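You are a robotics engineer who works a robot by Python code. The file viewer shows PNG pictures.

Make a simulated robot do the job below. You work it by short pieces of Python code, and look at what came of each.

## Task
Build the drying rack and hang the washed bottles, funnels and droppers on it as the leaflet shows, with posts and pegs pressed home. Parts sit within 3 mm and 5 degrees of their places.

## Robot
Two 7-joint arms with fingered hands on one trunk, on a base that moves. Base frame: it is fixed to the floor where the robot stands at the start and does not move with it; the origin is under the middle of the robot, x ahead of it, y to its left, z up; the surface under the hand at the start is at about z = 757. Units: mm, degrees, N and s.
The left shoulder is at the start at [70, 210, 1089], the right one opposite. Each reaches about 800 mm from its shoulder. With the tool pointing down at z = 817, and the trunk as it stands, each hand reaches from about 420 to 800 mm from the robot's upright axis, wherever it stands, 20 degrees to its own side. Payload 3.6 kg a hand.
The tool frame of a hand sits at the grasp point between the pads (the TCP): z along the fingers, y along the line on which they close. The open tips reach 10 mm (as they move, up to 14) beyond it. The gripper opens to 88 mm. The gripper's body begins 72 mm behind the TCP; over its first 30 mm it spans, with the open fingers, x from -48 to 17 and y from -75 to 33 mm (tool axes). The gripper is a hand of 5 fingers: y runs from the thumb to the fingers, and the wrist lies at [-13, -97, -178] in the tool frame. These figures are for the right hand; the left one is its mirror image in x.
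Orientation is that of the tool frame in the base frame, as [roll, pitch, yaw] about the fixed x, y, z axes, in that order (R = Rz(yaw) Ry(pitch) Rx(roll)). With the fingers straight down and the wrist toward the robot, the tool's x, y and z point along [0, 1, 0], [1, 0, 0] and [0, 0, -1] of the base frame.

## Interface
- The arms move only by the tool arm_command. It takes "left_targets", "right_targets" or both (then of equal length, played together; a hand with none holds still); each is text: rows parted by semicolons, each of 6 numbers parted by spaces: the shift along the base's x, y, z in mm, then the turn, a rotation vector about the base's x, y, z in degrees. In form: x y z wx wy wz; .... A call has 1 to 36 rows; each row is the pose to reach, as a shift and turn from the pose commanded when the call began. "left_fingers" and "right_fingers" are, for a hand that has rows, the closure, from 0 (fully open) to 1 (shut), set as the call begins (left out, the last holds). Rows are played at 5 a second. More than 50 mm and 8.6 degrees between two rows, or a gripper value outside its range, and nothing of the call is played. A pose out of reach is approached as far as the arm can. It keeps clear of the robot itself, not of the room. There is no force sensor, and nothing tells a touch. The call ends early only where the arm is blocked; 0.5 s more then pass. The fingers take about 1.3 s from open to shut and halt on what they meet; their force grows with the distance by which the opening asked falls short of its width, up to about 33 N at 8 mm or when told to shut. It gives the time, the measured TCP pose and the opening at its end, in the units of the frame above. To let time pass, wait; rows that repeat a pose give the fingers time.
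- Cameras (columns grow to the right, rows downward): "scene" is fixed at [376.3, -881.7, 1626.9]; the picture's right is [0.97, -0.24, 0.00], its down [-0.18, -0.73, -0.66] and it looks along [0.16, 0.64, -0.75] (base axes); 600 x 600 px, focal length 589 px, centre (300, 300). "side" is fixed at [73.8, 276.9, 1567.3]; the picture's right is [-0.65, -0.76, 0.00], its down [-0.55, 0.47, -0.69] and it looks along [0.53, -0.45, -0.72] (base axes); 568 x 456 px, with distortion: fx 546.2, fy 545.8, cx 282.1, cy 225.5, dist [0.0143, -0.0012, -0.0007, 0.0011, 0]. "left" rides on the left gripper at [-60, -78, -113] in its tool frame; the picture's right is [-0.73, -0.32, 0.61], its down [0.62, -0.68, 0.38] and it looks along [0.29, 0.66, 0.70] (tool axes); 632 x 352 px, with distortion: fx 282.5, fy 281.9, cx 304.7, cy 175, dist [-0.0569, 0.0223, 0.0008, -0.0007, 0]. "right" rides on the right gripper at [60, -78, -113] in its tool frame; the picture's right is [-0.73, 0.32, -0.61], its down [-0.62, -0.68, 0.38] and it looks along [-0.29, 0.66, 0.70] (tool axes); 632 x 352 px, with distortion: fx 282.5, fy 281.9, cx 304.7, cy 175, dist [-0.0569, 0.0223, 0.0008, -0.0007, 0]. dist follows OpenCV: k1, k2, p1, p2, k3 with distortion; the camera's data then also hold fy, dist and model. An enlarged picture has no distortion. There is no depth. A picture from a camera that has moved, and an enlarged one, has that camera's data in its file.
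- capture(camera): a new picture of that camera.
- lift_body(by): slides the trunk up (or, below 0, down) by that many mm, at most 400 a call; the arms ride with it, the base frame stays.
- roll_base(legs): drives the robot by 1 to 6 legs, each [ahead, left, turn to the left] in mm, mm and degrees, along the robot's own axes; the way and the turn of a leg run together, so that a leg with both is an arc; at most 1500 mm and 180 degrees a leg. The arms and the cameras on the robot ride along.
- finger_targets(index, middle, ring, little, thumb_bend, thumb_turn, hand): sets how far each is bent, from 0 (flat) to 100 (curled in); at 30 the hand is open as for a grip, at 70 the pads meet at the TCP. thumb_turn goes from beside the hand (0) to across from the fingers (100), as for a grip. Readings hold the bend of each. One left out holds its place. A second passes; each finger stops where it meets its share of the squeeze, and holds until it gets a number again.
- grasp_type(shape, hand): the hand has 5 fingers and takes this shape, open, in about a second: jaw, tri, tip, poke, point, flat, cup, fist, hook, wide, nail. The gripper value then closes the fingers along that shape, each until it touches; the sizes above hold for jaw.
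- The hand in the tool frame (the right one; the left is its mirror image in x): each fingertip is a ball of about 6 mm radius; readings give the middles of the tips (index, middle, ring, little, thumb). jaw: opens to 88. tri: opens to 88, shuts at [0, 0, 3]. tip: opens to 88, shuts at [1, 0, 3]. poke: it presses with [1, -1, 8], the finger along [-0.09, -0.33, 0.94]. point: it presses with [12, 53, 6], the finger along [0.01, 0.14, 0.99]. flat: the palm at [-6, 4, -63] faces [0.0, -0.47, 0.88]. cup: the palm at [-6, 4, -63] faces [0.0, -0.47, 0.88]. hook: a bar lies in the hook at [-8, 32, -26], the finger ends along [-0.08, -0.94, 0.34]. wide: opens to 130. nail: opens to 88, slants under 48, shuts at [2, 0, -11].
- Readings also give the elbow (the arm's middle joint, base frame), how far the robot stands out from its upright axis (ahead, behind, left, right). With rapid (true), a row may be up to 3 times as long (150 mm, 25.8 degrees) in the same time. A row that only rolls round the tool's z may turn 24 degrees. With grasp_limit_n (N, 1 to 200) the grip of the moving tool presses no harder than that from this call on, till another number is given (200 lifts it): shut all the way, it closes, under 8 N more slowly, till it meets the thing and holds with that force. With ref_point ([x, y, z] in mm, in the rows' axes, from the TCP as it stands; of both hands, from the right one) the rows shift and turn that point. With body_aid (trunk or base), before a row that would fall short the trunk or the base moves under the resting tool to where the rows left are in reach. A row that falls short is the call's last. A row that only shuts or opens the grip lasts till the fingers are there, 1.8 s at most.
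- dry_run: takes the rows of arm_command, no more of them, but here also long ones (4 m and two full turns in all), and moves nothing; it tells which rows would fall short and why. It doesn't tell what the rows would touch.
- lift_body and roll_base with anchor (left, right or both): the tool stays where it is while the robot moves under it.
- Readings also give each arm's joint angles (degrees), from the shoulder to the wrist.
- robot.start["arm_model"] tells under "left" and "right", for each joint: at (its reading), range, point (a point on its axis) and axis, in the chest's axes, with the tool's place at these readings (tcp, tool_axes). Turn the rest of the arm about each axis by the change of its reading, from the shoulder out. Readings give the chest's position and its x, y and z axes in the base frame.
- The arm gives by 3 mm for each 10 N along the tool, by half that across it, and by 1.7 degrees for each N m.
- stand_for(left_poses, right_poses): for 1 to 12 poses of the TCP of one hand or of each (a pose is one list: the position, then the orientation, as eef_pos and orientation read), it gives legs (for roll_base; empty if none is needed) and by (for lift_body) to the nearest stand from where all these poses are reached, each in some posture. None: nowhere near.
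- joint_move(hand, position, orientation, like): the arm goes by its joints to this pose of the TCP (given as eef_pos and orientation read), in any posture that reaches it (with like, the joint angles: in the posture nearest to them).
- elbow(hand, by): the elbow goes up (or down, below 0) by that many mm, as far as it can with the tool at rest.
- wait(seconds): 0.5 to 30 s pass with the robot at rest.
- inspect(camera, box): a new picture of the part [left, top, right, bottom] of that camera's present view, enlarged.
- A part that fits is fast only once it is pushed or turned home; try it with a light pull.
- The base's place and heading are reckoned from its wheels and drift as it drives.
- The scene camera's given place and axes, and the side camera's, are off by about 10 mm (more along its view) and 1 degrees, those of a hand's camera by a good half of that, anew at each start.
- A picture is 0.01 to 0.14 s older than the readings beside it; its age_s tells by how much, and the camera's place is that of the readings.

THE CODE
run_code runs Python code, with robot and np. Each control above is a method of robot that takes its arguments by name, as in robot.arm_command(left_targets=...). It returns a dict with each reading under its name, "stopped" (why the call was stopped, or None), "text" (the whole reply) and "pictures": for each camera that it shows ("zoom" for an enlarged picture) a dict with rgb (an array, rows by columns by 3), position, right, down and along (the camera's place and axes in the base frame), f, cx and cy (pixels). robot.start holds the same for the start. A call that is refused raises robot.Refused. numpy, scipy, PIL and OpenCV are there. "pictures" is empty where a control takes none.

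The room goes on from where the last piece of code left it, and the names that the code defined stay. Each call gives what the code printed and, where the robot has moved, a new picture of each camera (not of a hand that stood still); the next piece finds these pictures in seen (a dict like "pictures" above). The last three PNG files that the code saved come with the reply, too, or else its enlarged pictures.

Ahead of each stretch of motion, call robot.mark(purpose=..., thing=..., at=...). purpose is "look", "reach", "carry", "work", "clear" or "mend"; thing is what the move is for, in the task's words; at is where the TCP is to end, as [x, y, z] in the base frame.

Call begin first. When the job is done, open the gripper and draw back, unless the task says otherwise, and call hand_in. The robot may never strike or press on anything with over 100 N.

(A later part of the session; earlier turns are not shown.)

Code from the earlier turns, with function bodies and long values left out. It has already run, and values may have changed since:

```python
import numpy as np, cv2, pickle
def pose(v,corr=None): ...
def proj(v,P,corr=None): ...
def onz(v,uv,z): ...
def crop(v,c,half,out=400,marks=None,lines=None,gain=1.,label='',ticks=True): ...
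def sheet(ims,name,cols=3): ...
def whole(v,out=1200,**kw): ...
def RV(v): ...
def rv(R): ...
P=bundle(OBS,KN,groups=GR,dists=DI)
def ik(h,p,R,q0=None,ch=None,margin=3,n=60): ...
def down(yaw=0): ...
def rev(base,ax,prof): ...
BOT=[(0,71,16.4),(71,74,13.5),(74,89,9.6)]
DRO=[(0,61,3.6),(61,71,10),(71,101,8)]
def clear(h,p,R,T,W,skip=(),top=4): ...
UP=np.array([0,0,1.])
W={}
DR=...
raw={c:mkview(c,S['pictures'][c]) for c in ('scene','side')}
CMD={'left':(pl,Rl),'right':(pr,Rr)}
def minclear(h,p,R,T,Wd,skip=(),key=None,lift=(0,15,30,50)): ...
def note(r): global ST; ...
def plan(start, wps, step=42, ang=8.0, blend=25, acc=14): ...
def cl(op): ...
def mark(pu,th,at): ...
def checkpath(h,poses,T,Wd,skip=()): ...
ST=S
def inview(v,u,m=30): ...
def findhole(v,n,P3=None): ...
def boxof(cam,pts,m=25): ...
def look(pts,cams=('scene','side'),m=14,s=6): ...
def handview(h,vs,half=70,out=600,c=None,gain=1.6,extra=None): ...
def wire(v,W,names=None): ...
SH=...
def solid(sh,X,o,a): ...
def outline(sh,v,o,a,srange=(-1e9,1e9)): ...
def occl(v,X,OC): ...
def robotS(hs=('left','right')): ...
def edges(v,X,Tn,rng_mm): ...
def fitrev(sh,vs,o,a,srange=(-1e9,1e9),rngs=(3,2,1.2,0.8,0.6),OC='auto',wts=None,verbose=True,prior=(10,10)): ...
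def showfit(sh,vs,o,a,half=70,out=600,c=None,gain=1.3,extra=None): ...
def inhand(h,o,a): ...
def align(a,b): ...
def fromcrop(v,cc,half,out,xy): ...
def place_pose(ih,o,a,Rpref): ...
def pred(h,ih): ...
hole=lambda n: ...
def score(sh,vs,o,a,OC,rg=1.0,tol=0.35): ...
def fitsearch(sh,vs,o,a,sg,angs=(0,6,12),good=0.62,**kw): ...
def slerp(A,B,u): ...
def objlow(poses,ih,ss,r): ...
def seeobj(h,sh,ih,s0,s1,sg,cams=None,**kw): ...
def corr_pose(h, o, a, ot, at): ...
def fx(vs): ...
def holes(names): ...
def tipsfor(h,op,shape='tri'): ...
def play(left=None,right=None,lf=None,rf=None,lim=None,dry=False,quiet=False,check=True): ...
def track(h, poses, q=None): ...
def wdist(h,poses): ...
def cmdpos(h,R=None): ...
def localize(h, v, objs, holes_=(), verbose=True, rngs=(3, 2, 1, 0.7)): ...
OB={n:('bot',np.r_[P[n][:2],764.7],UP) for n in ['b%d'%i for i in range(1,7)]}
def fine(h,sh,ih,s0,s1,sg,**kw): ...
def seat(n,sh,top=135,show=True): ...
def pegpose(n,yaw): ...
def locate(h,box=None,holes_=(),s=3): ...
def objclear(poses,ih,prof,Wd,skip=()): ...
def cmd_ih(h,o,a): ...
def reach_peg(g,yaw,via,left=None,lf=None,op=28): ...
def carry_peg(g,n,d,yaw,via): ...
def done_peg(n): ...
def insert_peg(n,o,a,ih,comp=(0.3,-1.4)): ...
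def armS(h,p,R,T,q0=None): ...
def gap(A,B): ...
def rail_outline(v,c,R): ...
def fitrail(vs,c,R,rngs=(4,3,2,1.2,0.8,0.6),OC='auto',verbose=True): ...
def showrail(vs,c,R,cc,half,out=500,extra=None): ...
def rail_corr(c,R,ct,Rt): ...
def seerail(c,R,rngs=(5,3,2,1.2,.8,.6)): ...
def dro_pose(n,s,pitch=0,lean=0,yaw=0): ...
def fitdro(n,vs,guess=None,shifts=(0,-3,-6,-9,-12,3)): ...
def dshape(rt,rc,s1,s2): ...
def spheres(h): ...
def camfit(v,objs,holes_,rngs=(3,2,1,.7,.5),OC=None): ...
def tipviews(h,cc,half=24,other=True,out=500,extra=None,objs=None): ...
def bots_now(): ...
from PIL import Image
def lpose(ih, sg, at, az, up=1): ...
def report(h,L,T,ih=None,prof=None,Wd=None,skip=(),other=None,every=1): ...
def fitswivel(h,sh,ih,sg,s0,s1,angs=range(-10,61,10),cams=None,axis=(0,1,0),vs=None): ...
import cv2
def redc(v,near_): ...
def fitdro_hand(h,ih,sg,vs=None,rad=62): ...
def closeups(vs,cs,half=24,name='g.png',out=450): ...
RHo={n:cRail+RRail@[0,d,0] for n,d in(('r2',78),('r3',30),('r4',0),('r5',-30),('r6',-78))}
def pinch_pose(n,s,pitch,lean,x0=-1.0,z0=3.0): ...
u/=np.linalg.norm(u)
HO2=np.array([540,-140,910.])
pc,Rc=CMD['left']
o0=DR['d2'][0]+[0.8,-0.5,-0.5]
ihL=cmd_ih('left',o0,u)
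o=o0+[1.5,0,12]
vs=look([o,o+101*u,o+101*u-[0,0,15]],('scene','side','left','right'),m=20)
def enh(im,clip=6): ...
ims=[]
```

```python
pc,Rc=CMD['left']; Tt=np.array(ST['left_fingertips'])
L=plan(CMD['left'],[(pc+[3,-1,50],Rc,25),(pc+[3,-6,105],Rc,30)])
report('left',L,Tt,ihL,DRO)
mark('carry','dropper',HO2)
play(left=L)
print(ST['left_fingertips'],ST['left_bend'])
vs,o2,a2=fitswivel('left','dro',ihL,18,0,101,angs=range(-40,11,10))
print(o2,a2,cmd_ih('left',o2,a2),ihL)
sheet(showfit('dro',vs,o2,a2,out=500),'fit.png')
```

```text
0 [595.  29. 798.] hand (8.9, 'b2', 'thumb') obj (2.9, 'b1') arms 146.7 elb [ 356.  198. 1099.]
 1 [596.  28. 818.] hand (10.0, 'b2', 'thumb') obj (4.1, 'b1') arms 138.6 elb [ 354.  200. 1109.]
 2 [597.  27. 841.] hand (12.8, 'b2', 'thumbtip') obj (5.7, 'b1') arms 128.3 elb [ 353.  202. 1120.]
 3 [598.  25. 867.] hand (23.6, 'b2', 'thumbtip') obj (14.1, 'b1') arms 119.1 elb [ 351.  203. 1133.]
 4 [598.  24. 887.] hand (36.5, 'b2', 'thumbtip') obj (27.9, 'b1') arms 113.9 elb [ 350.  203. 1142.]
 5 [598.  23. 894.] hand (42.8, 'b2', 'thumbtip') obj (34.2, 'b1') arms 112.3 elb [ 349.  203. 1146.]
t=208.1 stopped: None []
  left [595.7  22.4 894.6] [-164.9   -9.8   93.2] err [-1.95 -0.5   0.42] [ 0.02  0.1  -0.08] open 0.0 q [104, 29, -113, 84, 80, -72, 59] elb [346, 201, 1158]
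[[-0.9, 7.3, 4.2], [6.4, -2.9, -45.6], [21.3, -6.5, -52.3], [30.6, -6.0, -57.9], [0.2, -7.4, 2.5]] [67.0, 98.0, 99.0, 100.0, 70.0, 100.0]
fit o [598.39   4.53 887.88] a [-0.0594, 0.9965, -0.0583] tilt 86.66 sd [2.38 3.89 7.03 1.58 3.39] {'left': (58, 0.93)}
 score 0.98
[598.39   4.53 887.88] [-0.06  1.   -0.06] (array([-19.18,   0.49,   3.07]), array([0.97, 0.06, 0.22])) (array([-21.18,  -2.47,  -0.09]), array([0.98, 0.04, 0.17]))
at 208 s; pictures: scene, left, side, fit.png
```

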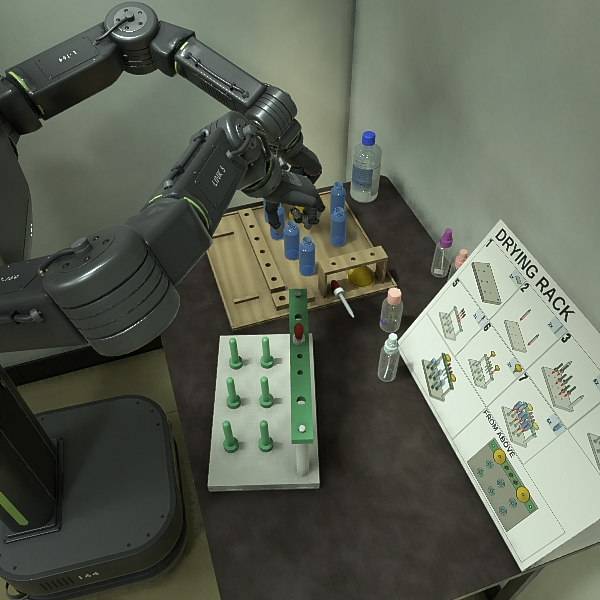

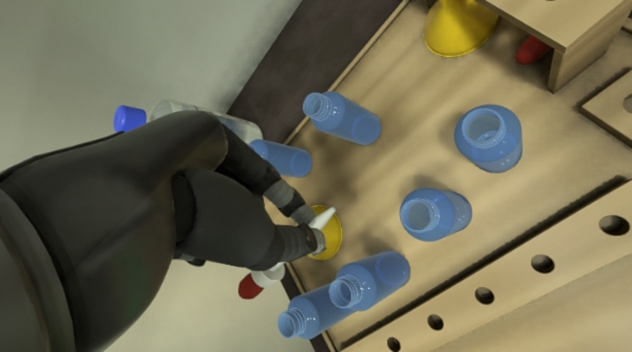

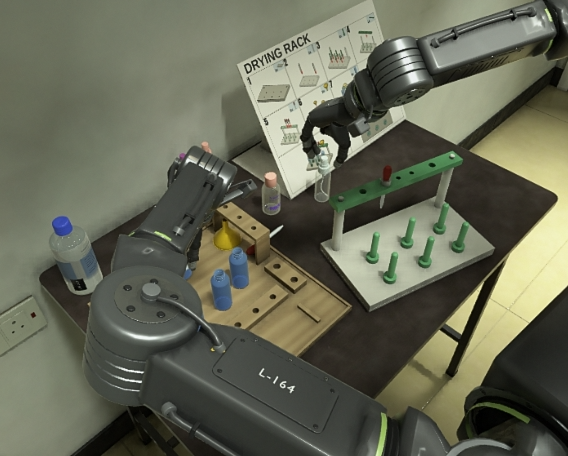

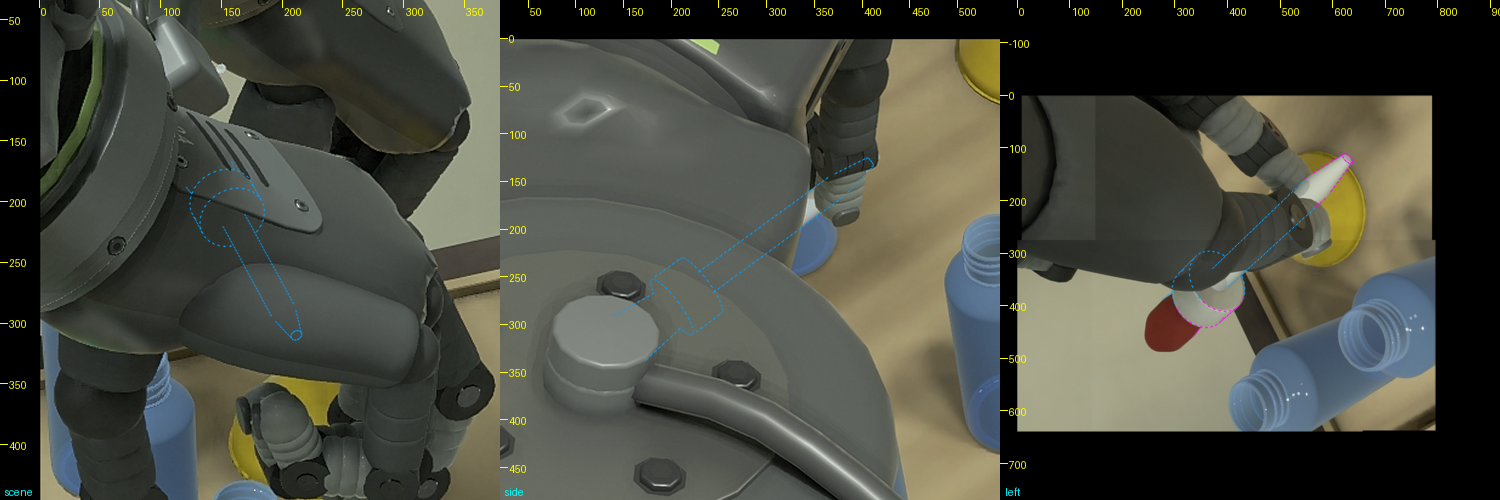

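```python
ihL=(np.array([-18.8,-0.6,1.8]),np.array([0.975,0.05,0.215])/np.linalg.norm([0.975,0.05,0.215]))
pH,RH=lpose(ihL,18,HO2,-32)
pc,Rc=CMD['left']
LL=plan(CMD['left'],[(np.array([585,-45,925.]),slerp(Rc,RH,0.5)),(pH,RH)])
report('left',LL,Tt,ihL,DRO,every=2)
print(track('left',LL).round(0)[::3])
hov=(HO2+[0,0,108],down(10))
LR=plan(CMD['right'],[hov]); LR=[CMD['right']]*(len(LL)-len(LR)+1)+LR
Tr=np.array(ST['right_fingertips'])
for i in range(len(LL)-6,len(LR)):
    l=LL[min(i,len(LL)-1)]; Wd={'dro':rev(l[0]+l[1]@ihL[0],l[1]@ihL[1],DRO)}
    print(i,checkpath('right',[LR[i]],Tr,Wd)[0],gap(armS('left',*l,Tt,track('left',LL)[min(i,len(LL)-1)][:7])[0],armS('right',*LR[i],Tr)[0]))
play(left=LL,right=LR,dry=True)
```

```text
0 [597.  21. 895.] hand (43.8, 'b2', 'thumbtip') obj (31.1, 'b1') arms 111.0 elb [ 347.  201. 1157.]
 2 [595.  11. 900.] hand (44.2, 'b3', 'thumbtip') obj (37.5, 'b3') arms 100.0 elb [ 343.  206. 1166.]
 4 [593.  -3. 906.] hand (44.5, 'b3', 'thumbtip') obj (40.4, 'b3') arms 85.3 elb [ 338.  212. 1173.]
 6 [590. -17. 912.] hand (48.6, 'b3', 'thumbtip') obj (45.0, 'b3') arms 91.7 elb [ 336.  217. 1172.]
 8 [588. -31. 919.] hand (54.4, 'b3', 'thumbtip') obj (51.0, 'b3') arms 113.3 elb [ 335.  223. 1165.]
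10 [584. -46. 924.] hand (60.7, 'b3', 'thumbtip') obj (54.8, 'b4') arms 115.7 elb [ 334.  230. 1153.]
12 [575. -64. 922.] hand (60.0, 'b4', 'thumbtip') obj (51.3, 'b4') arms 113.7 elb [ 335.  232. 1136.]
14 [564. -83. 919.] hand (58.6, 'b4', 'thumbtip') obj (51.9, 'b4') arms 113.9 elb [ 337.  232. 1122.]
16 [ 554. -102.  916.] hand (52.3, 'tray', 'camera') obj (58.8, 'b4') arms 112.8 elb [ 341.  226. 1113.]
18 [ 544. -121.  913.] hand (37.2, 'pegholder', 'camera') obj (70.9, 'b4') arms 116.6 elb [ 347.  214. 1109.]
20 [ 536. -135.  910.] hand (23.8, 'pegholder', 'camera') obj (81.1, 'b4') arms 113.9 elb [ 353.  203. 1108.]
21 [ 535. -137.  910.] hand (22.5, 'pegholder', 'camera') obj (82.1, 'stand') arms 113.5 elb [ 353.  201. 1107.]
[[ 104.   28. -114.   84.   78.  -71.   59.    0.]
 [ 107.   30. -118.   98.   60.  -66.   66.    0.]
 [ 108.   31. -122.  111.   34.  -64.   72.    0.]
 [ 107.   33. -127.  118.    6.  -64.   74.    0.]
 [ 102.   34. -132.  119.  -24.  -63.   75.    0.]
 [  98.   33. -138.  115.  -53.  -62.   77.    0.]
 [  97.   30. -142.  106.  -79.  -62.   81.    0.]
 [  97.   26. -145.  100.  -91.  -64.   84.    0.]]
16 (99, '', '') 112.8
17 (92.2, 'dro', 'indextip') 114.4
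18 (69.3, 'dro', 'indextip') 111.5
19 (41.6, 'dro', 'indextip') 98.9
20 (21.4, 'dro', 'indextip') 83.1
21 (19.6, 'dro', 'indextip') 75.7
22 (20.6, 'dro', 'thumbtip') 73.3
23 rows; ['every row is in reach']
at 208 s; pictures: scene, side
```

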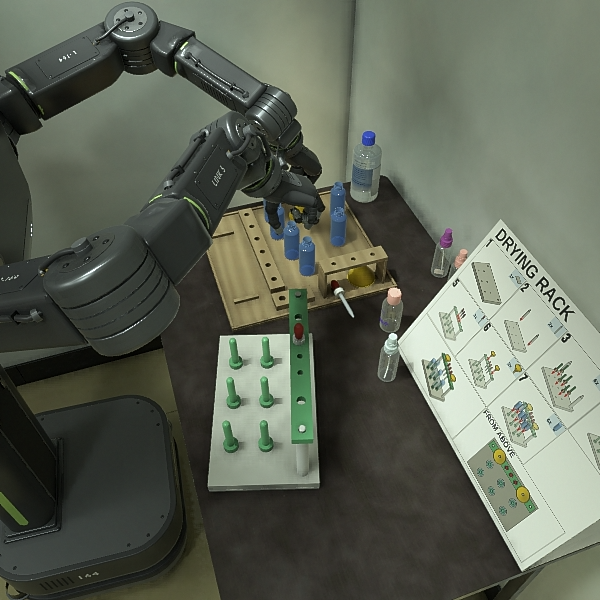

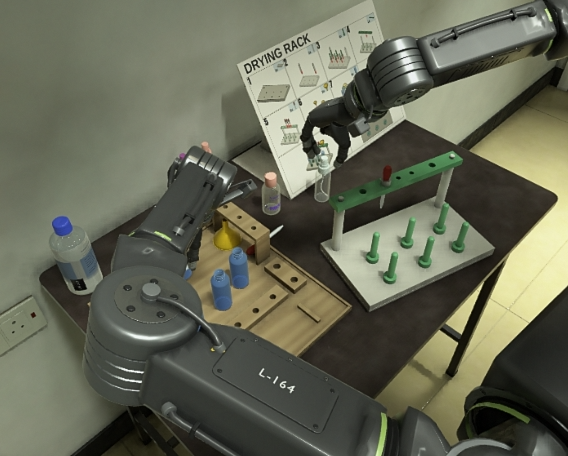

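```python
HO2=np.array([540,-140,920.])
pH,RH=lpose(ihL,18,HO2,-32)
LL=plan(CMD['left'],[(np.array([585,-45,930.]),slerp(Rc,RH,0.5)),(pH,RH)])
hov=(HO2+[0,0,106],down(10))
LR=plan(CMD['right'],[hov]); LR=[CMD['right']]*(len(LL)-len(LR)+1)+LR
mark('carry','dropper',pH)
play(left=LL,right=LR)
print(ST['left_fingertips'],ST['left_bend'])
vs,o2,a2=fitdro_hand('left',ihL,18)
print(o2,a2,cmd_ih('left',o2,a2))
sheet(showfit('dro',vs,o2,a2,out=500),'fit.png')
```

```text
t=213.1 stopped: None []
  left [ 535.  -136.5  919.8] [ 13.9 -77.3 134. ] err [-0.27  0.12 -0.18] [-0.08  0.17  0.2 ] open 0.0 q [86, 38, -125, 102, -103, -47, 85] elb [328, 250, 1067]
  right [ 540.3 -138.8 1027. ] [-179.7    0.2   99.9] err [0.3 1.2 1. ] [-0.25  0.26 -0.1 ] open 32.4 q [122, 22, -110, 100, 83, -64, 72] elb [322, -433, 1245]
[[-1.2, 4.2, 2.7], [6.4, -2.9, -45.6], [20.3, -5.1, -52.9], [30.6, -6.0, -57.9], [0.0, -4.1, 2.3]] [70.0, 98.0, 100.0, 100.0, 70.0, 100.0]
Traceback (most recent call last):
  File "code104", line 9, in <module>
    vs,o2,a2=fitdro_hand('left',ihL,18)
             ~~~~~~~~~~~^^^^^^^^^^^^^^^
  File "code84", line 6, in fitdro_hand
    pts={k:redc(vs[k],proj(vs[k],g+a0*(86-sg))) for k in('scene','side')}
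           ~~~~^^^^^^^^^^^^^^^^^^^^^^^^^^^^^^^^
  File "code83", line 6, in redc
    return cen[min(c)[1]]
               ~~~^^^
ValueError: min() iterable argument is empty
at 213 s; pictures: scene, right, left, side, 1293_zoom.png, 1294_zoom.png, 1295_zoom.png
```

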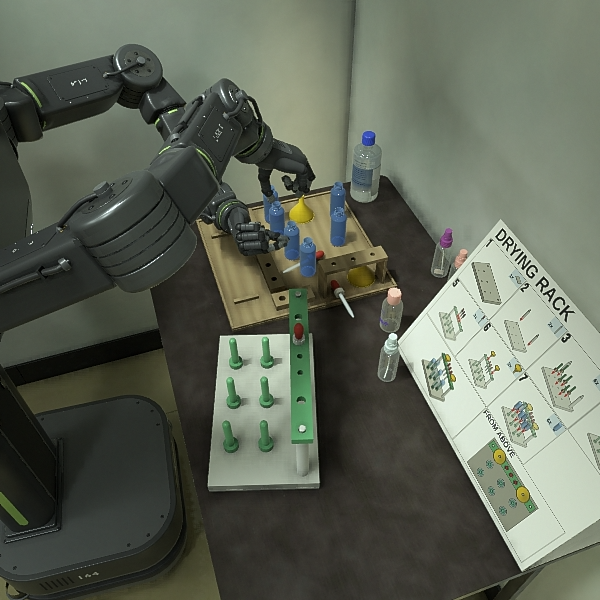

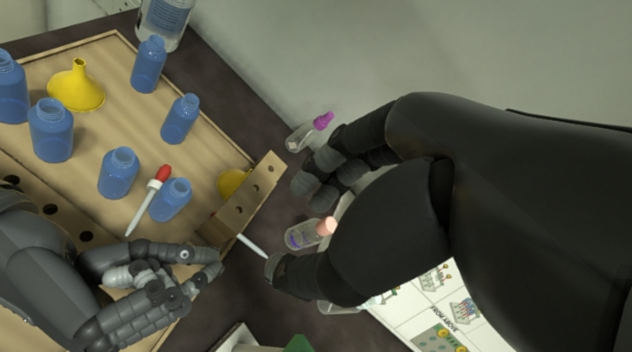

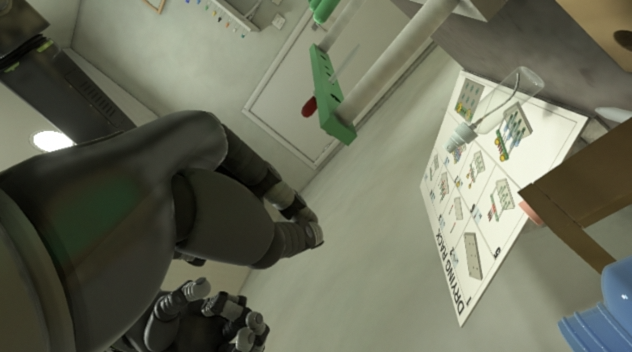

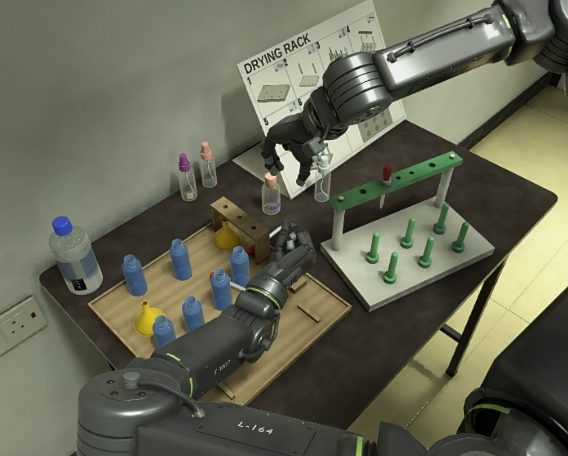

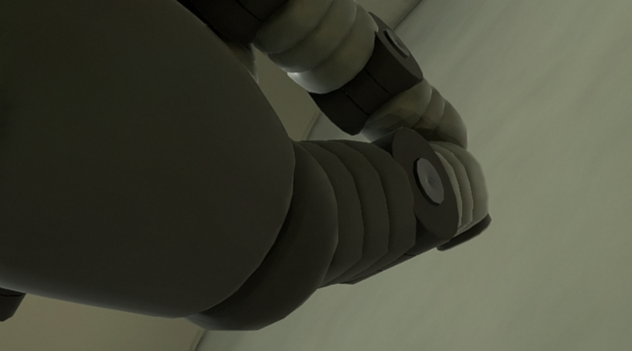

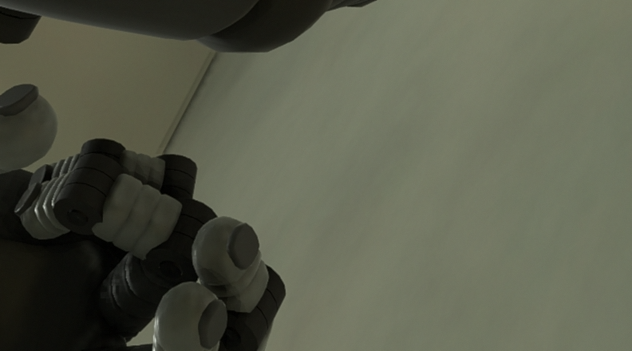

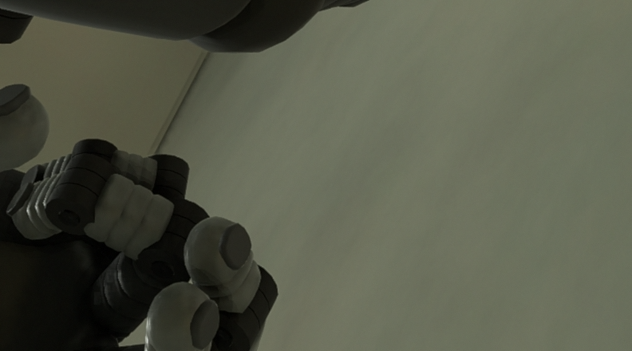

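```python
c=np.array([585,-45,775.])
vs=look([c+[65,35,0],c-[65,35,0],c+[65,-35,60],c+[-65,35,60]],('scene','side','right'),m=12)
sheet([whole(vs[k],700) for k in vs],'w.png',cols=3)
g=c+[35,15,0]
pts={k:redc(vs[k],proj(vs[k],g)) for k in vs}
for k in pts: print(k,onz(vs[k],pts[k],773))
```

```text
scene [632.08 -39.89 773.  ]
side [640.35 -40.27 773.  ]
right [629.87 -41.03 773.  ]
at 213 s; pictures: none, as the robot has not moved
```

```python
for k in vs: Image.fromarray(np.asarray(whole(vs[k],700)) if not isinstance(whole(vs[k],700),type(None)) else vs[k]['rgb']) if False else None
b=np.array([632,-40,773.]); best=None; OC=robotS()
for az in range(-20,35,4):
    a=np.array([np.cos(np.radians(az)),np.sin(np.radians(az)),-0.01]); o=b-a*86
    oo,aa=fitrev('dro',vs,o,a,OC=OC,rngs=(4,2.5,1.5,1,.7),verbose=False,wts={'right':.15},prior=(10,4)); s=score('dro',vs,oo,aa,OC)
    if best is None or s>best[0]: best=(s,oo,aa)
print(best); o,a=fitsearch('dro',vs,best[1],best[2],60,angs=(0,),wts={'right':.15}); print(o,o+101*a)
DR['d2']=(o,o+101*a); W['d2']=rev(o,a,DRO); OB['d2']=('dro',o,a)
ims=showfit('dro',vs,o,a,out=600)
sheet(ims,'fit.png')
for n in('b1','b2','b3','b4','b5','b6'):
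    sh,ob,ab=OB[n]; v2=look([ob,ob+89*ab],m=22); oo,aa=fitrev('bot',v2,ob,ab,verbose=False,rngs=(3,2,1,.7)); print(n,(oo+45*aa-ob-45*ab).round(1),round(score('bot',v2,oo,aa,OC),2))
```

```text
(np.float64(0.5395348837209303), array([550.36, -70.66, 772.67]), array([0.95, 0.32, 0.04]))
fit o [546.97 -71.21 772.42] a [0.9501, 0.3083, 0.0486] tilt 87.21 sd [0.07 0.16 0.19 0.14 0.17] {'scene': (120, 0.89), 'side': (68, 0.76), 'right': (86, 0.55)}
 score 0.66
[546.97 -71.21 772.42] [642.92 -40.07 777.33]
b1 [-0.1  0.2 -0.1] 0.8
b2 [-0.1  0.  -0.3] 0.88
b3 [-0.1  0.2 -0.2] 0.87
b4 [ 1.  -2.6 -0.2] 0.87
b5 [ 0.2 -0.3 -0.2] 0.84
b6 [-0.2  0.  -0.2] 0.9
at 213 s; pictures: fit.png
```

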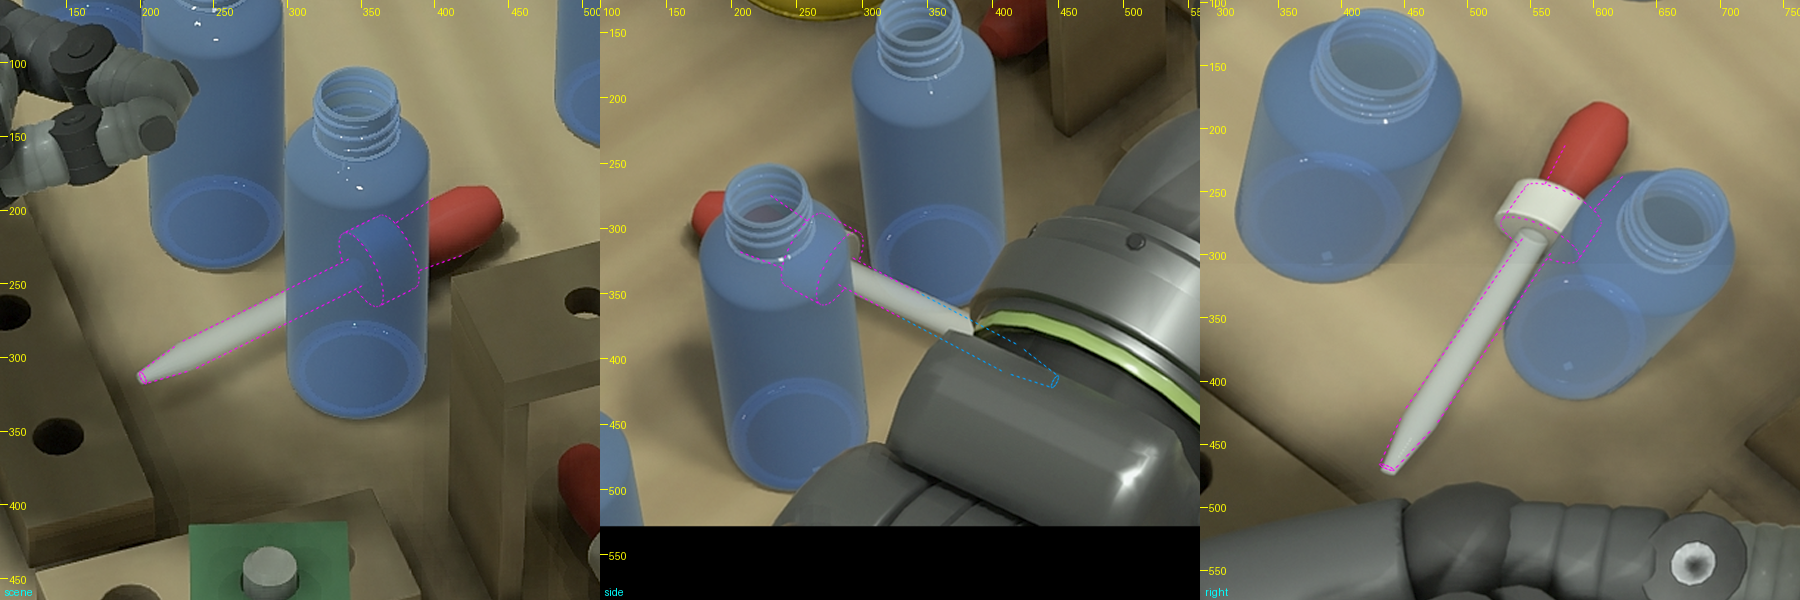

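```python
sh,ob,ab=OB['b4']; v2=look([ob,ob+89*ab],m=22); oo,aa=fitrev('bot',v2,ob,ab,verbose=False,rngs=(4,3,2,1,.7)); c=oo+45*aa; print(ob,c,aa)
ob=np.array([c[0],c[1],ob[2]]); OB['b4']=('bot',ob,UP.copy()); W['b4']=rev(ob,UP,BOT); P['b4']=P['b4']*0+[c[0],c[1],P['b4'][2]]
print(DRO, SH['dro'] if 'dro' in SH else '')
o,a=OB['d2'][1:]; ah=np.array([a[0],a[1],0]); ah/=np.linalg.norm(ah)
def bulb_pose(s,pitch,lean=0,zt=770.7):
    y=np.cross(-UP,ah); R=np.array([ah,y,np.cross(ah,y)]).T
    R=R@RV([0,-pitch,0])@RV([lean,0,0]); g=o+a*s; g[2]=zt+7.5*abs(np.sin(np.radians(pitch)))
    return g-R@[0,0,3.2],R
Tl=tipsfor('left',26)
for s in(83,86):
  for pitch in(-10,0,10,20):
    for lean in (0,-10):
        p,R=bulb_pose(s,pitch,lean); q,e=ik('left',p,R,[86,38,-125,102,-20,-47,85],np.array(ST['chest position']))
        print(s,pitch,lean,p.round(1),R[:,2].round(2),minclear('left',p,R,Tl,W,skip=('d2','tray','table')),np.round(q),np.round(e,1),wdist('left',[(p,R)]))
```

```text
[595.69 -73.55 764.7 ] [596.72 -76.14 809.49] [-0. -0.  1.]
[(0, 61, 3.6), (61, 71, 10), (71, 101, 8)] {'segs': [(0, 12, 1.5, 3.5), (12, 60, 3.5, 3.5), (60, 70, 9.5, 9.5), (71, 86, 6.0, 7.7)], 'rims': [(60, 9.5, -1), (70, 9.5, 1), (0, 1.5, -1)]}
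83 -10 0 [625.3 -45.8 775.2] [ 0.17  0.05 -0.98] (-5.7, 'b4', 'index') [ 100.   16. -144.   68.   -6.   21.   97.] 0.0 [529.]
83 -10 -10 [625.1 -45.3 775.1] [ 0.22 -0.11 -0.97] (-5.6, 'b4', 'index') [  92.   25. -130.   68.   -8.   22.   87.] 0.0 [528.]
83 0 0 [625.8 -45.6 773.9] [ 0.  0. -1.] (5.3, 'b4', 'index') [  96.   14. -143.   55.   -3.   37.   99.] 0.2 [558.]
83 0 -10 [625.6 -45.1 773.9] [ 0.05 -0.17 -0.98] (5.1, 'b4', 'index') [  90.   21. -131.   57.   -3.   36.   91.] 0.0 [554.]
83 10 0 [626.3 -45.5 775.2] [-0.17 -0.05 -0.98] (-2.9, 'b6', 'palm') [  89.    9. -142.   36.    0.   56.  102.] 0.0 [587.]
83 10 -10 [626.2 -44.9 775.1] [-0.11 -0.22 -0.97] (-4.3, 'b6', 'palm') [  86.   16. -133.   42.    1.   52.   96.] 0.1 [580.]
83 20 0 [626.9 -45.3 776.3] [-0.33 -0.11 -0.94] (-17.9, 'b6', 'palm') [  83.    5. -144.   20.    6.   71.  106.] 12.2 [617.]
83 20 -10 [626.7 -44.8 776.2] [-0.27 -0.27 -0.93] (-17.5, 'b6', 'palm') [  75.    4. -133.    6.    5.   77.  102.] 5.0 [607.]
86 -10 0 [628.1 -44.9 775.2] [ 0.17  0.05 -0.98] (-2.9, 'b4', 'index') [ 100.   16. -144.   67.   -6.   22.   96.] 0.0 [532.]
86 -10 -10 [628.  -44.3 775.1] [ 0.22 -0.11 -0.97] (-2.7, 'b4', 'index') [  92.   25. -130.   67.   -8.   23.   87.] 0.0 [531.]
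86 0 0 [628.7 -44.7 773.9] [ 0.  0. -1.] (8.3, 'b4', 'index') [  95.   14. -143.   53.   -3.   38.   99.] 0.2 [561.]
86 0 -10 [628.5 -44.2 773.9] [ 0.05 -0.17 -0.98] (7.4, 'b6', 'palm') [  90.   21. -131.   56.   -3.   37.   91.] 0.1 [557.]
86 10 0 [629.2 -44.5 775.2] [-0.17 -0.05 -0.98] (-5.5, 'b6', 'palm') [  88.    8. -142.   33.   -0.   57.  102.] 0.1 [590.]
86 10 -10 [629.  -44.  775.1] [-0.11 -0.22 -0.97] (-7.3, 'b6', 'palm') [  86.   15. -132.   39.    1.   53.   96.] 0.0 [583.]
86 20 0 [629.7 -44.4 776.3] [-0.33 -0.11 -0.94] (-18.9, 'b6', 'palm') [  85.    6. -144.   24.    5.   68.  106.] 14.3 [620.]
86 20 -10 [629.5 -43.8 776.2] [-0.27 -0.27 -0.93] (-20.3, 'b6', 'palm') [  80.    9. -133.   20.    5.   69.  101.] 7.9 [610.]
at 213 s; pictures: 1319_zoom.png, 1320_zoom.png
```

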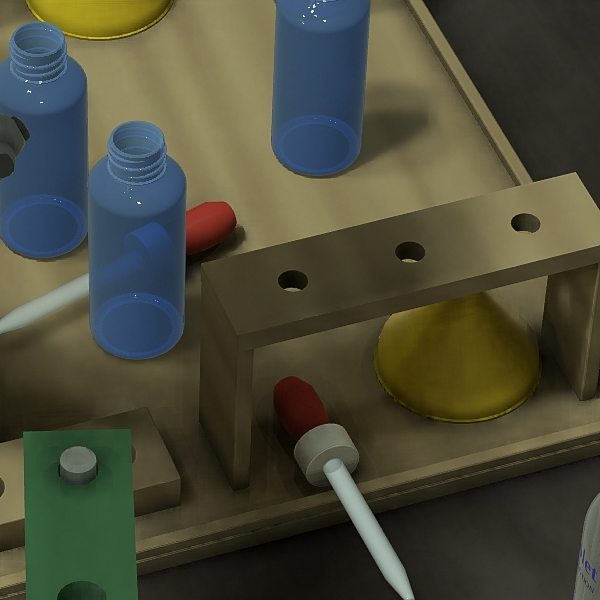

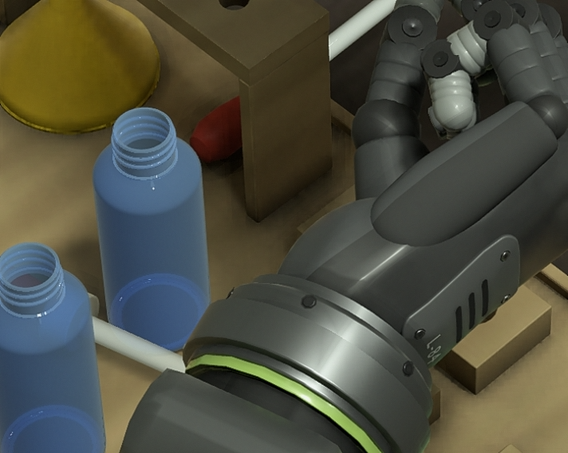

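```python
pB,RB=bulb_pose(84.5,0); ihB=(RB.T@(o-pB),RB.T@a); print(ihB)
ihB=(np.array([-84.5,0,0.5]),np.array([1.,0,0]))
Tc=tipsfor('left',12); To=tipsfor('left',24)
print(W['railR'] if len(str(W['railR']))<400 else type(W['railR']))
for hole_ in('r5','r4'):
  for az in(-10,-20,-30,-40,-50):
    for tl in(0,5):
        p,R=lpose(ihB,60,RHo[hole_]+[0,0,1],az); ax=R[:,1]*np.sign(np.cross(R[:,1],R[:,2])[2]*-1)
        A=RV(ax*tl); g=RHo[hole_]; p=g+A@(p-g); R=A@R
        q,e=ik('left',p,R,[86,38,-125,80,-103,-47,85],np.array(ST['chest position']))
        print(hole_,az,tl,p.round(0),R[2,2].round(2),clear('left',p,R,To,W)[:3],np.round(q),np.round(e,1),wdist('left',[(p,R)]))
```

```text
(array([-84.4 ,  -0.  ,   1.48]), array([ 1.  , -0.  , -0.05]))
[(<function sd_box at 0x7f58e9588680>, (array([ 503.83, -380.04,  900.34]), [15, 140, 6], np.float64(-12.821496899390494)))]
r5 -10 0 [ 496. -409.  932.] 0.0 [(10.5, 'railR', 'index'), (15.4, 'h1', 'camera'), (25.3, 'd1R', 'thumbtip')] [  78.  -10. -107.   86.  -23.  -55.   19.] 0.0 [474.]
r5 -10 5 [ 499. -409.  932.] -0.09 [(11.3, 'railR', 'indextip'), (22.9, 'h1', 'camera'), (24.5, 'd1R', 'thumbtip')] [  82.  -11. -108.   87.  -15.  -54.   21.] 0.0 [472.]
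r5 -20 0 [ 496. -409.  932.] 0.0 [(0.3, 'h1', 'camera'), (10.6, 'railR', 'index'), (21.5, 'd1R', 'thumb')] [  81.   -6. -109.   88.  -29.  -43.   28.] 0.1 [470.]
r5 -20 5 [ 499. -410.  932.] -0.09 [(10.3, 'h1', 'camera'), (11.3, 'railR', 'indextip'), (20.9, 'd1R', 'thumb')] [  86.   -7. -111.   88.  -22.  -42.   30.] 0.0 [468.]
r5 -30 0 [ 496. -409.  932.] 0.0 [(4.2, 'h1', 'camera'), (10.7, 'railR', 'index'), (14.0, 'h4', 'camera')] [  82.   -3. -110.   87.  -43.  -31.   40.] 0.0 [474.]
r5 -30 5 [ 498. -410.  932.] -0.09 [(11.3, 'railR', 'indextip'), (12.2, 'h1', 'camera'), (17.6, 'd1R', 'thumb')] [  87.   -4. -112.   87.  -36.  -30.   42.] 0.0 [473.]
r5 -40 0 [ 497. -409.  932.] 0.0 [(4.9, 'h4', 'camera'), (11.1, 'railR', 'index'), (12.9, 'd1R', 'thumb')] [  81.   -0. -108.   83.  -72.  -20.   66.] 0.0 [486.]
r5 -40 5 [ 498. -410.  932.] -0.09 [(11.3, 'railR', 'indextip'), (12.6, 'd1R', 'thumb'), (15.0, 'h4', 'camera')] [  84.   -0. -108.   83.  -65.  -17.   65.] 0.1 [485.]
r5 -50 0 [ 497. -409.  932.] 0.0 [(6.4, 'd1R', 'thumb'), (10.6, 'h4', 'camera'), (11.2, 'railR', 'indextip')] [  90.   -4. -120.   76. -101.  -30.  106.] 0.1 [505.]
r5 -50 5 [ 498. -410.  932.] -0.09 [(6.2, 'd1R', 'thenar'), (11.3, 'railR', 'indextip'), (18.7, 'h4', 'camera')] [  92.   -4. -120.   77. -102.  -27.  112.] 0.0 [505.]
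r4 -10 0 [ 503. -380.  932.] 0.0 [(-3.3, 'd1R', 'thumbtip'), (0.2, 'h1', 'camera'), (10.5, 'railR', 'index')] [  79.   -5. -108.   92.  -24.  -55.   20.] 0.0 [456.]
r4 -10 5 [ 505. -380.  932.] -0.09 [(-3.8, 'd1R', 'thumbtip'), (11.1, 'h1', 'camera'), (11.3, 'railR', 'indextip')] [  83.   -6. -109.   92.  -16.  -54.   23.] 0.0 [454.]
r4 -20 0 [ 503. -380.  932.] 0.0 [(-5.3, 'd1R', 'thumbtip'), (1.7, 'h1', 'camera'), (10.6, 'railR', 'index')] [  82.   -1. -110.   93.  -31.  -43.   29.] 0.0 [454.]
r4 -20 5 [ 505. -380.  932.] -0.09 [(-5.8, 'd1R', 'thumbtip'), (11.3, 'railR', 'indextip'), (11.5, 'h1', 'camera')] [  87.   -2. -112.   93.  -24.  -42.   31.] 0.2 [452.]
r4 -30 0 [ 503. -380.  932.] 0.0 [(-8.1, 'd1R', 'thumbtip'), (10.7, 'railR', 'index'), (18.7, 'h1', 'camera')] [  83.    2. -111.   91.  -46.  -31.   42.] 0.0 [460.]
r4 -30 5 [ 505. -381.  932.] -0.09 [(-8.8, 'd1R', 'thumbtip'), (11.3, 'railR', 'indextip'), (24.5, 'h1', 'camera')] [  87.    1. -113.   91.  -39.  -30.   44.] 0.0 [459.]
r4 -40 0 [ 503. -380.  932.] 0.0 [(-11.2, 'd1R', 'thumb'), (11.1, 'railR', 'index'), (27.7, 'h4', 'camera')] [  82.    5. -109.   87.  -76.  -21.   70.] 0.1 [474.]
r4 -40 5 [ 505. -381.  932.] -0.09 [(-12.5, 'd1R', 'thumb'), (11.3, 'railR', 'indextip'), (34.4, 'h4', 'camera')] [  84.    5. -109.   87.  -69.  -17.   69.] 0.2 [473.]
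r4 -50 0 [ 503. -379.  932.] 0.0 [(-14.2, 'd1R', 'thumb'), (11.2, 'railR', 'indextip'), (19.7, 'PA', 'camera')] [  91.    1. -121.   80. -102.  -32.  107.] 0.0 [495.]
r4 -50 5 [ 505. -381.  932.] -0.09 [(-14.2, 'd1R', 'thumb'), (11.3, 'railR', 'indextip'), (22.2, 'PA', 'camera')] [  94.    0. -122.   80. -103.  -29.  113.] 0.0 [494.]
at 213 s; pictures: none, as the robot has not moved
```

```python
def los(A,cam,P3):
    c=np.array(raw[cam]['position'] if isinstance(raw[cam],dict) and 'position' in raw[cam] else {'scene':[376.3,-881.7,1626.9],'side':[73.8,276.9,1567.3]}[cam],float)
    d=(np.array(P3)-c); Lh=np.linalg.norm(d); d/=Lh; t=np.clip((A[:,:3]-c)@d,0,Lh); return round(float((np.linalg.norm(A[:,:3]-c-t[:,None]*d,axis=1)-A[:,3]).min()))
def sidepose(ih,hole_,up,az=-30,tl=5,s=60):
    g=RHo[hole_]; p,R=lpose(ih,s,g+[0,0,up],az); ax=np.cross(UP,R[:,2]); ax/=np.linalg.norm(ax); A=RV(ax*tl); gg=g+[0,0,up]
    return gg+A@(p-gg),A@R
pS,RS=sidepose(ihB,'r5',0.5); print(pS,RS[:,2])
qS,_=ik('left',pS,RS,[86,38,-125,80,-103,-47,85],np.array(ST['chest position']))
AL,el=armS('left',pS,RS,Tc,qS); AL2,el2=armS('left',pS+[0,0,70],RS,Tc,qS); print(el,los(AL2,'side',RHo['r5']+[0,0,10]),los(AL2,'scene',RHo['r5']+[0,0,10]))
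Tr=np.array(ST['right_fingertips'])
for pp,yw in(([350,-560,980],45),([330,-560,950],45),([340,-600,950],30),([380,-560,950],45),([380,-600,900],20),([330,-520,980],50),([560,-560,1000],10),([600,-500,1060],10)):
    L=plan(CMD['right'],[(np.array([470,-380,1030.]),slerp(CMD['right'][1],down(yw),.5)),(np.array(pp,float),down(yw))]); Q=track('right',L)
    A,e=armS('right',np.array(pp,float),down(yw),Tr,Q[-1][:7])
    print(pp,yw,len(L),Q[-1].round(0),Q[:,7].max().round(1),e.round(0),wdist('right',L).min(),'los',los(A,'scene',RHo['r5']+[0,0,10]),los(A,'scene',RHo['r5']+[0,0,70]),'gap',gap(A,AL),gap(A,AL2))
```

```text
[ 498.32 -409.9   931.28] [ 0.86 -0.5  -0.09]
[ 373.56   32.53 1069.07] -33 26
[350, -560, 980] 45 14 [ 123.  108. -104.  114.  110.  -81.  -36.    0.] 0.0 [  12. -642. 1069.] 342.0 los 89 110 gap 133.0 117.8
[330, -560, 950] 45 15 [ 127.  114. -109.  118.  107.  -81.  -38.    0.] 0.2 [ -10. -634. 1044.] 332.0 los 117 139 gap 135.0 132.7
[340, -600, 950] 30 15 [ 132.  116. -110.  114.   99.  -81.  -28.    0.] 0.0 [ -12. -630. 1029.] 328.0 los 132 155 gap 166.1 165.6
[380, -560, 950] 45 14 [ 128.  105. -115.  111.  108.  -75.  -38.    0.] 0.2 [  37. -645. 1056.] 347.0 los 81 105 gap 110.7 107.9
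[380, -600, 900] 20 16 [ 129.  113. -120.  113.   90.  -66.  -18.    0.] 0.1 [   5. -634. 1027.] 326.0 los 131 156 gap 149.5 159.0
[330, -520, 980] 50 14 [ 123.  110. -103.  123.  112.  -81.  -34.    0.] 0.0 [   3. -640. 1064.] 330.0 los 94 108 gap 110.7 97.3
[560, -560, 1000] 10 14 [ 124.   72. -119.   87.   98.  -57.    3.    0.] 0.2 [ 177. -625. 1153.] 335.0 los -42 -29 gap 145.8 108.6
[600, -500, 1060] 10 13 [ 124.   59. -115.   80.  100.  -61.    9.    0.] 0.2 [ 225. -592. 1189.] 335.0 los 11 -6 gap 153.4 113.0
at 213 s; pictures: none, as the robot has not moved
```

```python
PK=(np.array([395,-565,965.]),down(22))
LR=plan(CMD['right'],[(np.array([465,-380,1030.]),slerp(CMD['right'][1],PK[1],.5)),PK]); Q=track('right',LR)
A,e=armS('right',*PK,Tr,Q[-1][:7]); print(Q[-1].round(0),e,los(A,'scene',RHo['r5']+[0,0,10]),gap(A,AL),gap(A,AL2),wdist('right',LR).min())
report('right',LR,Tr,every=3)
pc,Rc=CMD['left']
LL=[CMD['left']]*2+plan(CMD['left'],[(np.array([600,-75,925.]),slerp(Rc,RB,0.7)),(pB+[0,0,105],RB,42,15),(pB+[0,0,22],RB,24)])
Wd=dict(W); Wd.pop('d2')
report('left',LL,tipsfor('left',26),Wd=Wd,other=PK)
print(track('left',LL).round(0)[::3])
print(checkpath('left',[CMD['left']],tipsfor('left',88),W))
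play(left=LL,right=LR,dry=True)
```

```text
[ 133.  106. -116.  116.   93.  -73.  -10.    0.] [  34.84 -643.12 1047.08] 68 117.9 111.7 329.0
 0 [ 537. -149. 1026.] hand (99, '', '') arms 74.0 elb [ 322. -441. 1245.]
 3 [ 508. -244. 1028.] hand (99, '', '') arms 125.8 elb [ 273. -531. 1232.]
 6 [ 471. -361. 1030.] hand (73.9, 'd1R', 'middletip') arms 217.0 elb [ 185. -615. 1182.]
 9 [ 431. -471.  998.] hand (82.8, 'PB', 'middletip') arms 311.0 elb [  94. -649. 1102.]
12 [ 398. -557.  968.] hand (72.3, 'railR', 'indextip') arms 392.9 elb [  39. -644. 1050.]
13 [ 395. -565.  965.] hand (75.1, 'railR', 'indextip') arms 400.2 elb [  35. -643. 1047.]
 0 [ 535. -137.  920.] hand (32.1, 'pegholder', 'camera') arms 389.1 elb [ 327.  246. 1064.]
 1 [ 535. -137.  920.] hand (32.1, 'pegholder', 'camera') arms 389.1 elb [ 327.  246. 1064.]
 2 [ 537. -135.  920.] hand (34.7, 'pegholder', 'camera') arms 390.5 elb [ 326.  248. 1066.]
 3 [ 540. -132.  920.] hand (41.4, 'pegholder', 'camera') arms 393.4 elb [ 324.  252. 1072.]
 4 [ 546. -126.  921.] hand (53.1, 'pegholder', 'camera') arms 397.6 elb [ 320.  258. 1080.]
 5 [ 553. -120.  921.] hand (66.5, 'b4', 'thumbtip') arms 402.7 elb [ 317.  264. 1090.]
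 6 [ 559. -114.  922.] hand (62.5, 'b4', 'thumbtip') arms 408.3 elb [ 314.  267. 1101.]
 7 [ 566. -107.  922.] hand (59.6, 'b4', 'thumbtip') arms 414.5 elb [ 313.  268. 1114.]
 8 [ 572. -101.  923.] hand (57.8, 'b4', 'thumbtip') arms 421.2 elb [ 314.  265. 1130.]
 9 [579. -95. 923.] hand (57.2, 'b4', 'thumbtip') arms 428.6 elb [ 316.  259. 1149.]
10 [586. -89. 924.] hand (57.4, 'b4', 'thumbtip') arms 436.5 elb [ 317.  250. 1165.]
11 [592. -82. 924.] hand (57.9, 'b4', 'thumbtip') arms 445.0 elb [ 320.  241. 1179.]
12 [599. -76. 924.] hand (58.4, 'b4', 'thumbtip') arms 454.2 elb [ 323.  231. 1187.]
13 [605. -69. 916.] hand (52.7, 'b4', 'thumbtip') arms 464.8 elb [ 329.  220. 1188.]
14 [612. -62. 905.] hand (42.1, 'b4', 'indextip') arms 474.6 elb [ 337.  208. 1183.]
15 [618. -55. 895.] hand (32.1, 'b4', 'indextip') arms 485.3 elb [ 346.  193. 1175.]
16 [624. -49. 884.] hand (25.4, 'b4', 'indextip') arms 496.4 elb [ 355.  177. 1164.]
17 [627. -45. 871.] hand (18.9, 'b4', 'indextip') arms 503.0 elb [ 361.  167. 1152.]
18 [627. -45. 849.] hand (10.9, 'b4', 'indextip') arms 506.0 elb [ 364.  165. 1138.]
19 [627. -45. 825.] hand (7.8, 'b4', 'index') arms 509.9 elb [ 366.  162. 1122.]
20 [627. -45. 804.] hand (7.8, 'b4', 'index') arms 514.1 elb [ 368.  159. 1108.]
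21 [627. -45. 796.] hand (7.8, 'b4', 'index') arms 515.9 elb [ 368.  157. 1102.]
[[  86.   37. -125.  101. -103.  -47.   86.    0.]
 [  88.   39. -125.  104.  -99.  -43.   87.    0.]
 [  94.   42. -123.  109.  -78.  -27.   91.    0.]
 [ 106.   40. -127.  107.  -52.  -12.   94.    0.]
 [ 113.   34. -131.   97.  -37.    8.  105.    0.]
 [ 109.   26. -131.   76.  -27.   31.  114.    0.]
 [ 101.   20. -131.   61.  -23.   42.  115.    0.]
 [  94.   19. -130.   57.  -23.   39.  111.    0.]]
((32.1, 'pegholder', 'camera'), 0)
22 rows; ['every row is in reach']
at 213 s; pictures: scene, side
```

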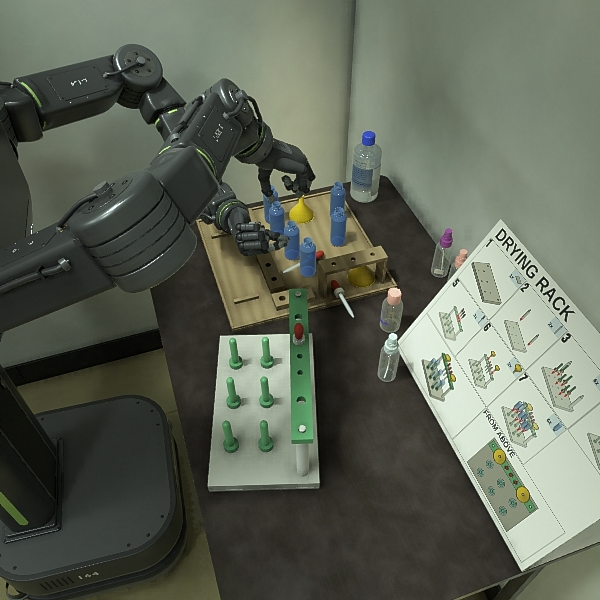

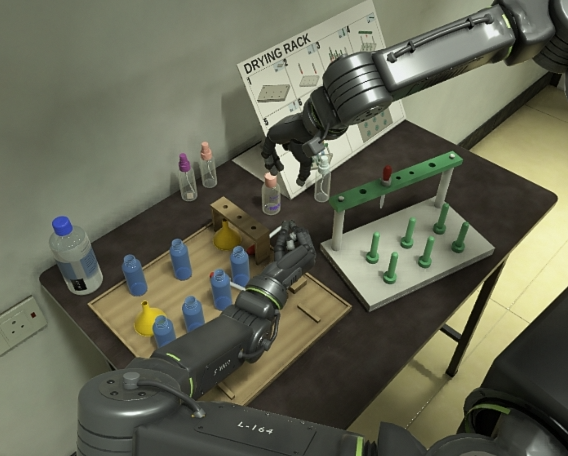

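```python
mark('mend','dropper',pB)
r=robot.grasp_type(shape='tri',hand='left'); note(r)
LL=LL[2:]
play(left=LL,right=LR,lf=cl(27))
print(ST['left_fingertips'])
cc=o+a*84.5
vs,pt,Rt,im2=tipviews('left',cc,half=30,out=450,other=False,extra=lambda v:[proj(v,np.array([DR['d2'][0],DR['d2'][1]]))])
print(pt,CMD['left'][0],rv(Rt@CMD['left'][1].T))
v3=look([o,o+101*a],('scene','side'),m=16); v3['left']=vs['left']
o2,a2=fitsearch('dro',v3,o,a,80,angs=(0,),wts={'left':.3}); print(o2,o2+101*a2,o2+84.5*a2)
sheet(im2+showfit('dro',v3,o2,a2,out=450),'fit.png',cols=3)
```

```text
t=219.6 stopped: None []
  left [628.4 -46.8 795.9] [-179.9   -0.2   18. ] err [ 1.16 -1.64 -0.  ] [ 0.16 -0.16  0.02] open 26.7 q [93, 20, -126, 58, -29, 40, 114] elb [365, 163, 1098]
  right [ 393.4 -564.6  964.2] [-179.9    0.   111.7] err [-1.6  0.4 -0.8] [-0.04  0.09 -0.3 ] open 32.4 q [127, 105, -111, 117, 94, -71, -9] elb [30, -646, 1058]
[[-6.8, 19.3, 2.4], [6.1, 18.9, 2.9], [20.9, -5.4, -45.7], [30.2, -7.3, -51.9], [-0.2, -20.2, 2.8]]
loc [ 0.99 -0.79  0.23 -0.26  0.23  0.1 ] n 381 inl 0.94 true-cmd [ 2.15 -2.43  0.23]
[629.39 -47.59 796.13] [627.24 -45.16 795.9 ] [-0.1   0.07  0.12]
fit o [547.64 -73.33 774.46] a [0.9363, 0.3512, 0.0035] tilt 89.80 sd [0.05 0.07 0.1  0.09 0.11] {'scene': (106, 0.84), 'side': (110, 0.86), 'left': (115, 0.81)}
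 score 0.65
[547.64 -73.33 774.46] [642.2  -37.87 774.81] [626.75 -43.66 774.76]
at 220 s; pictures: scene, right, left, side, fit.png
```

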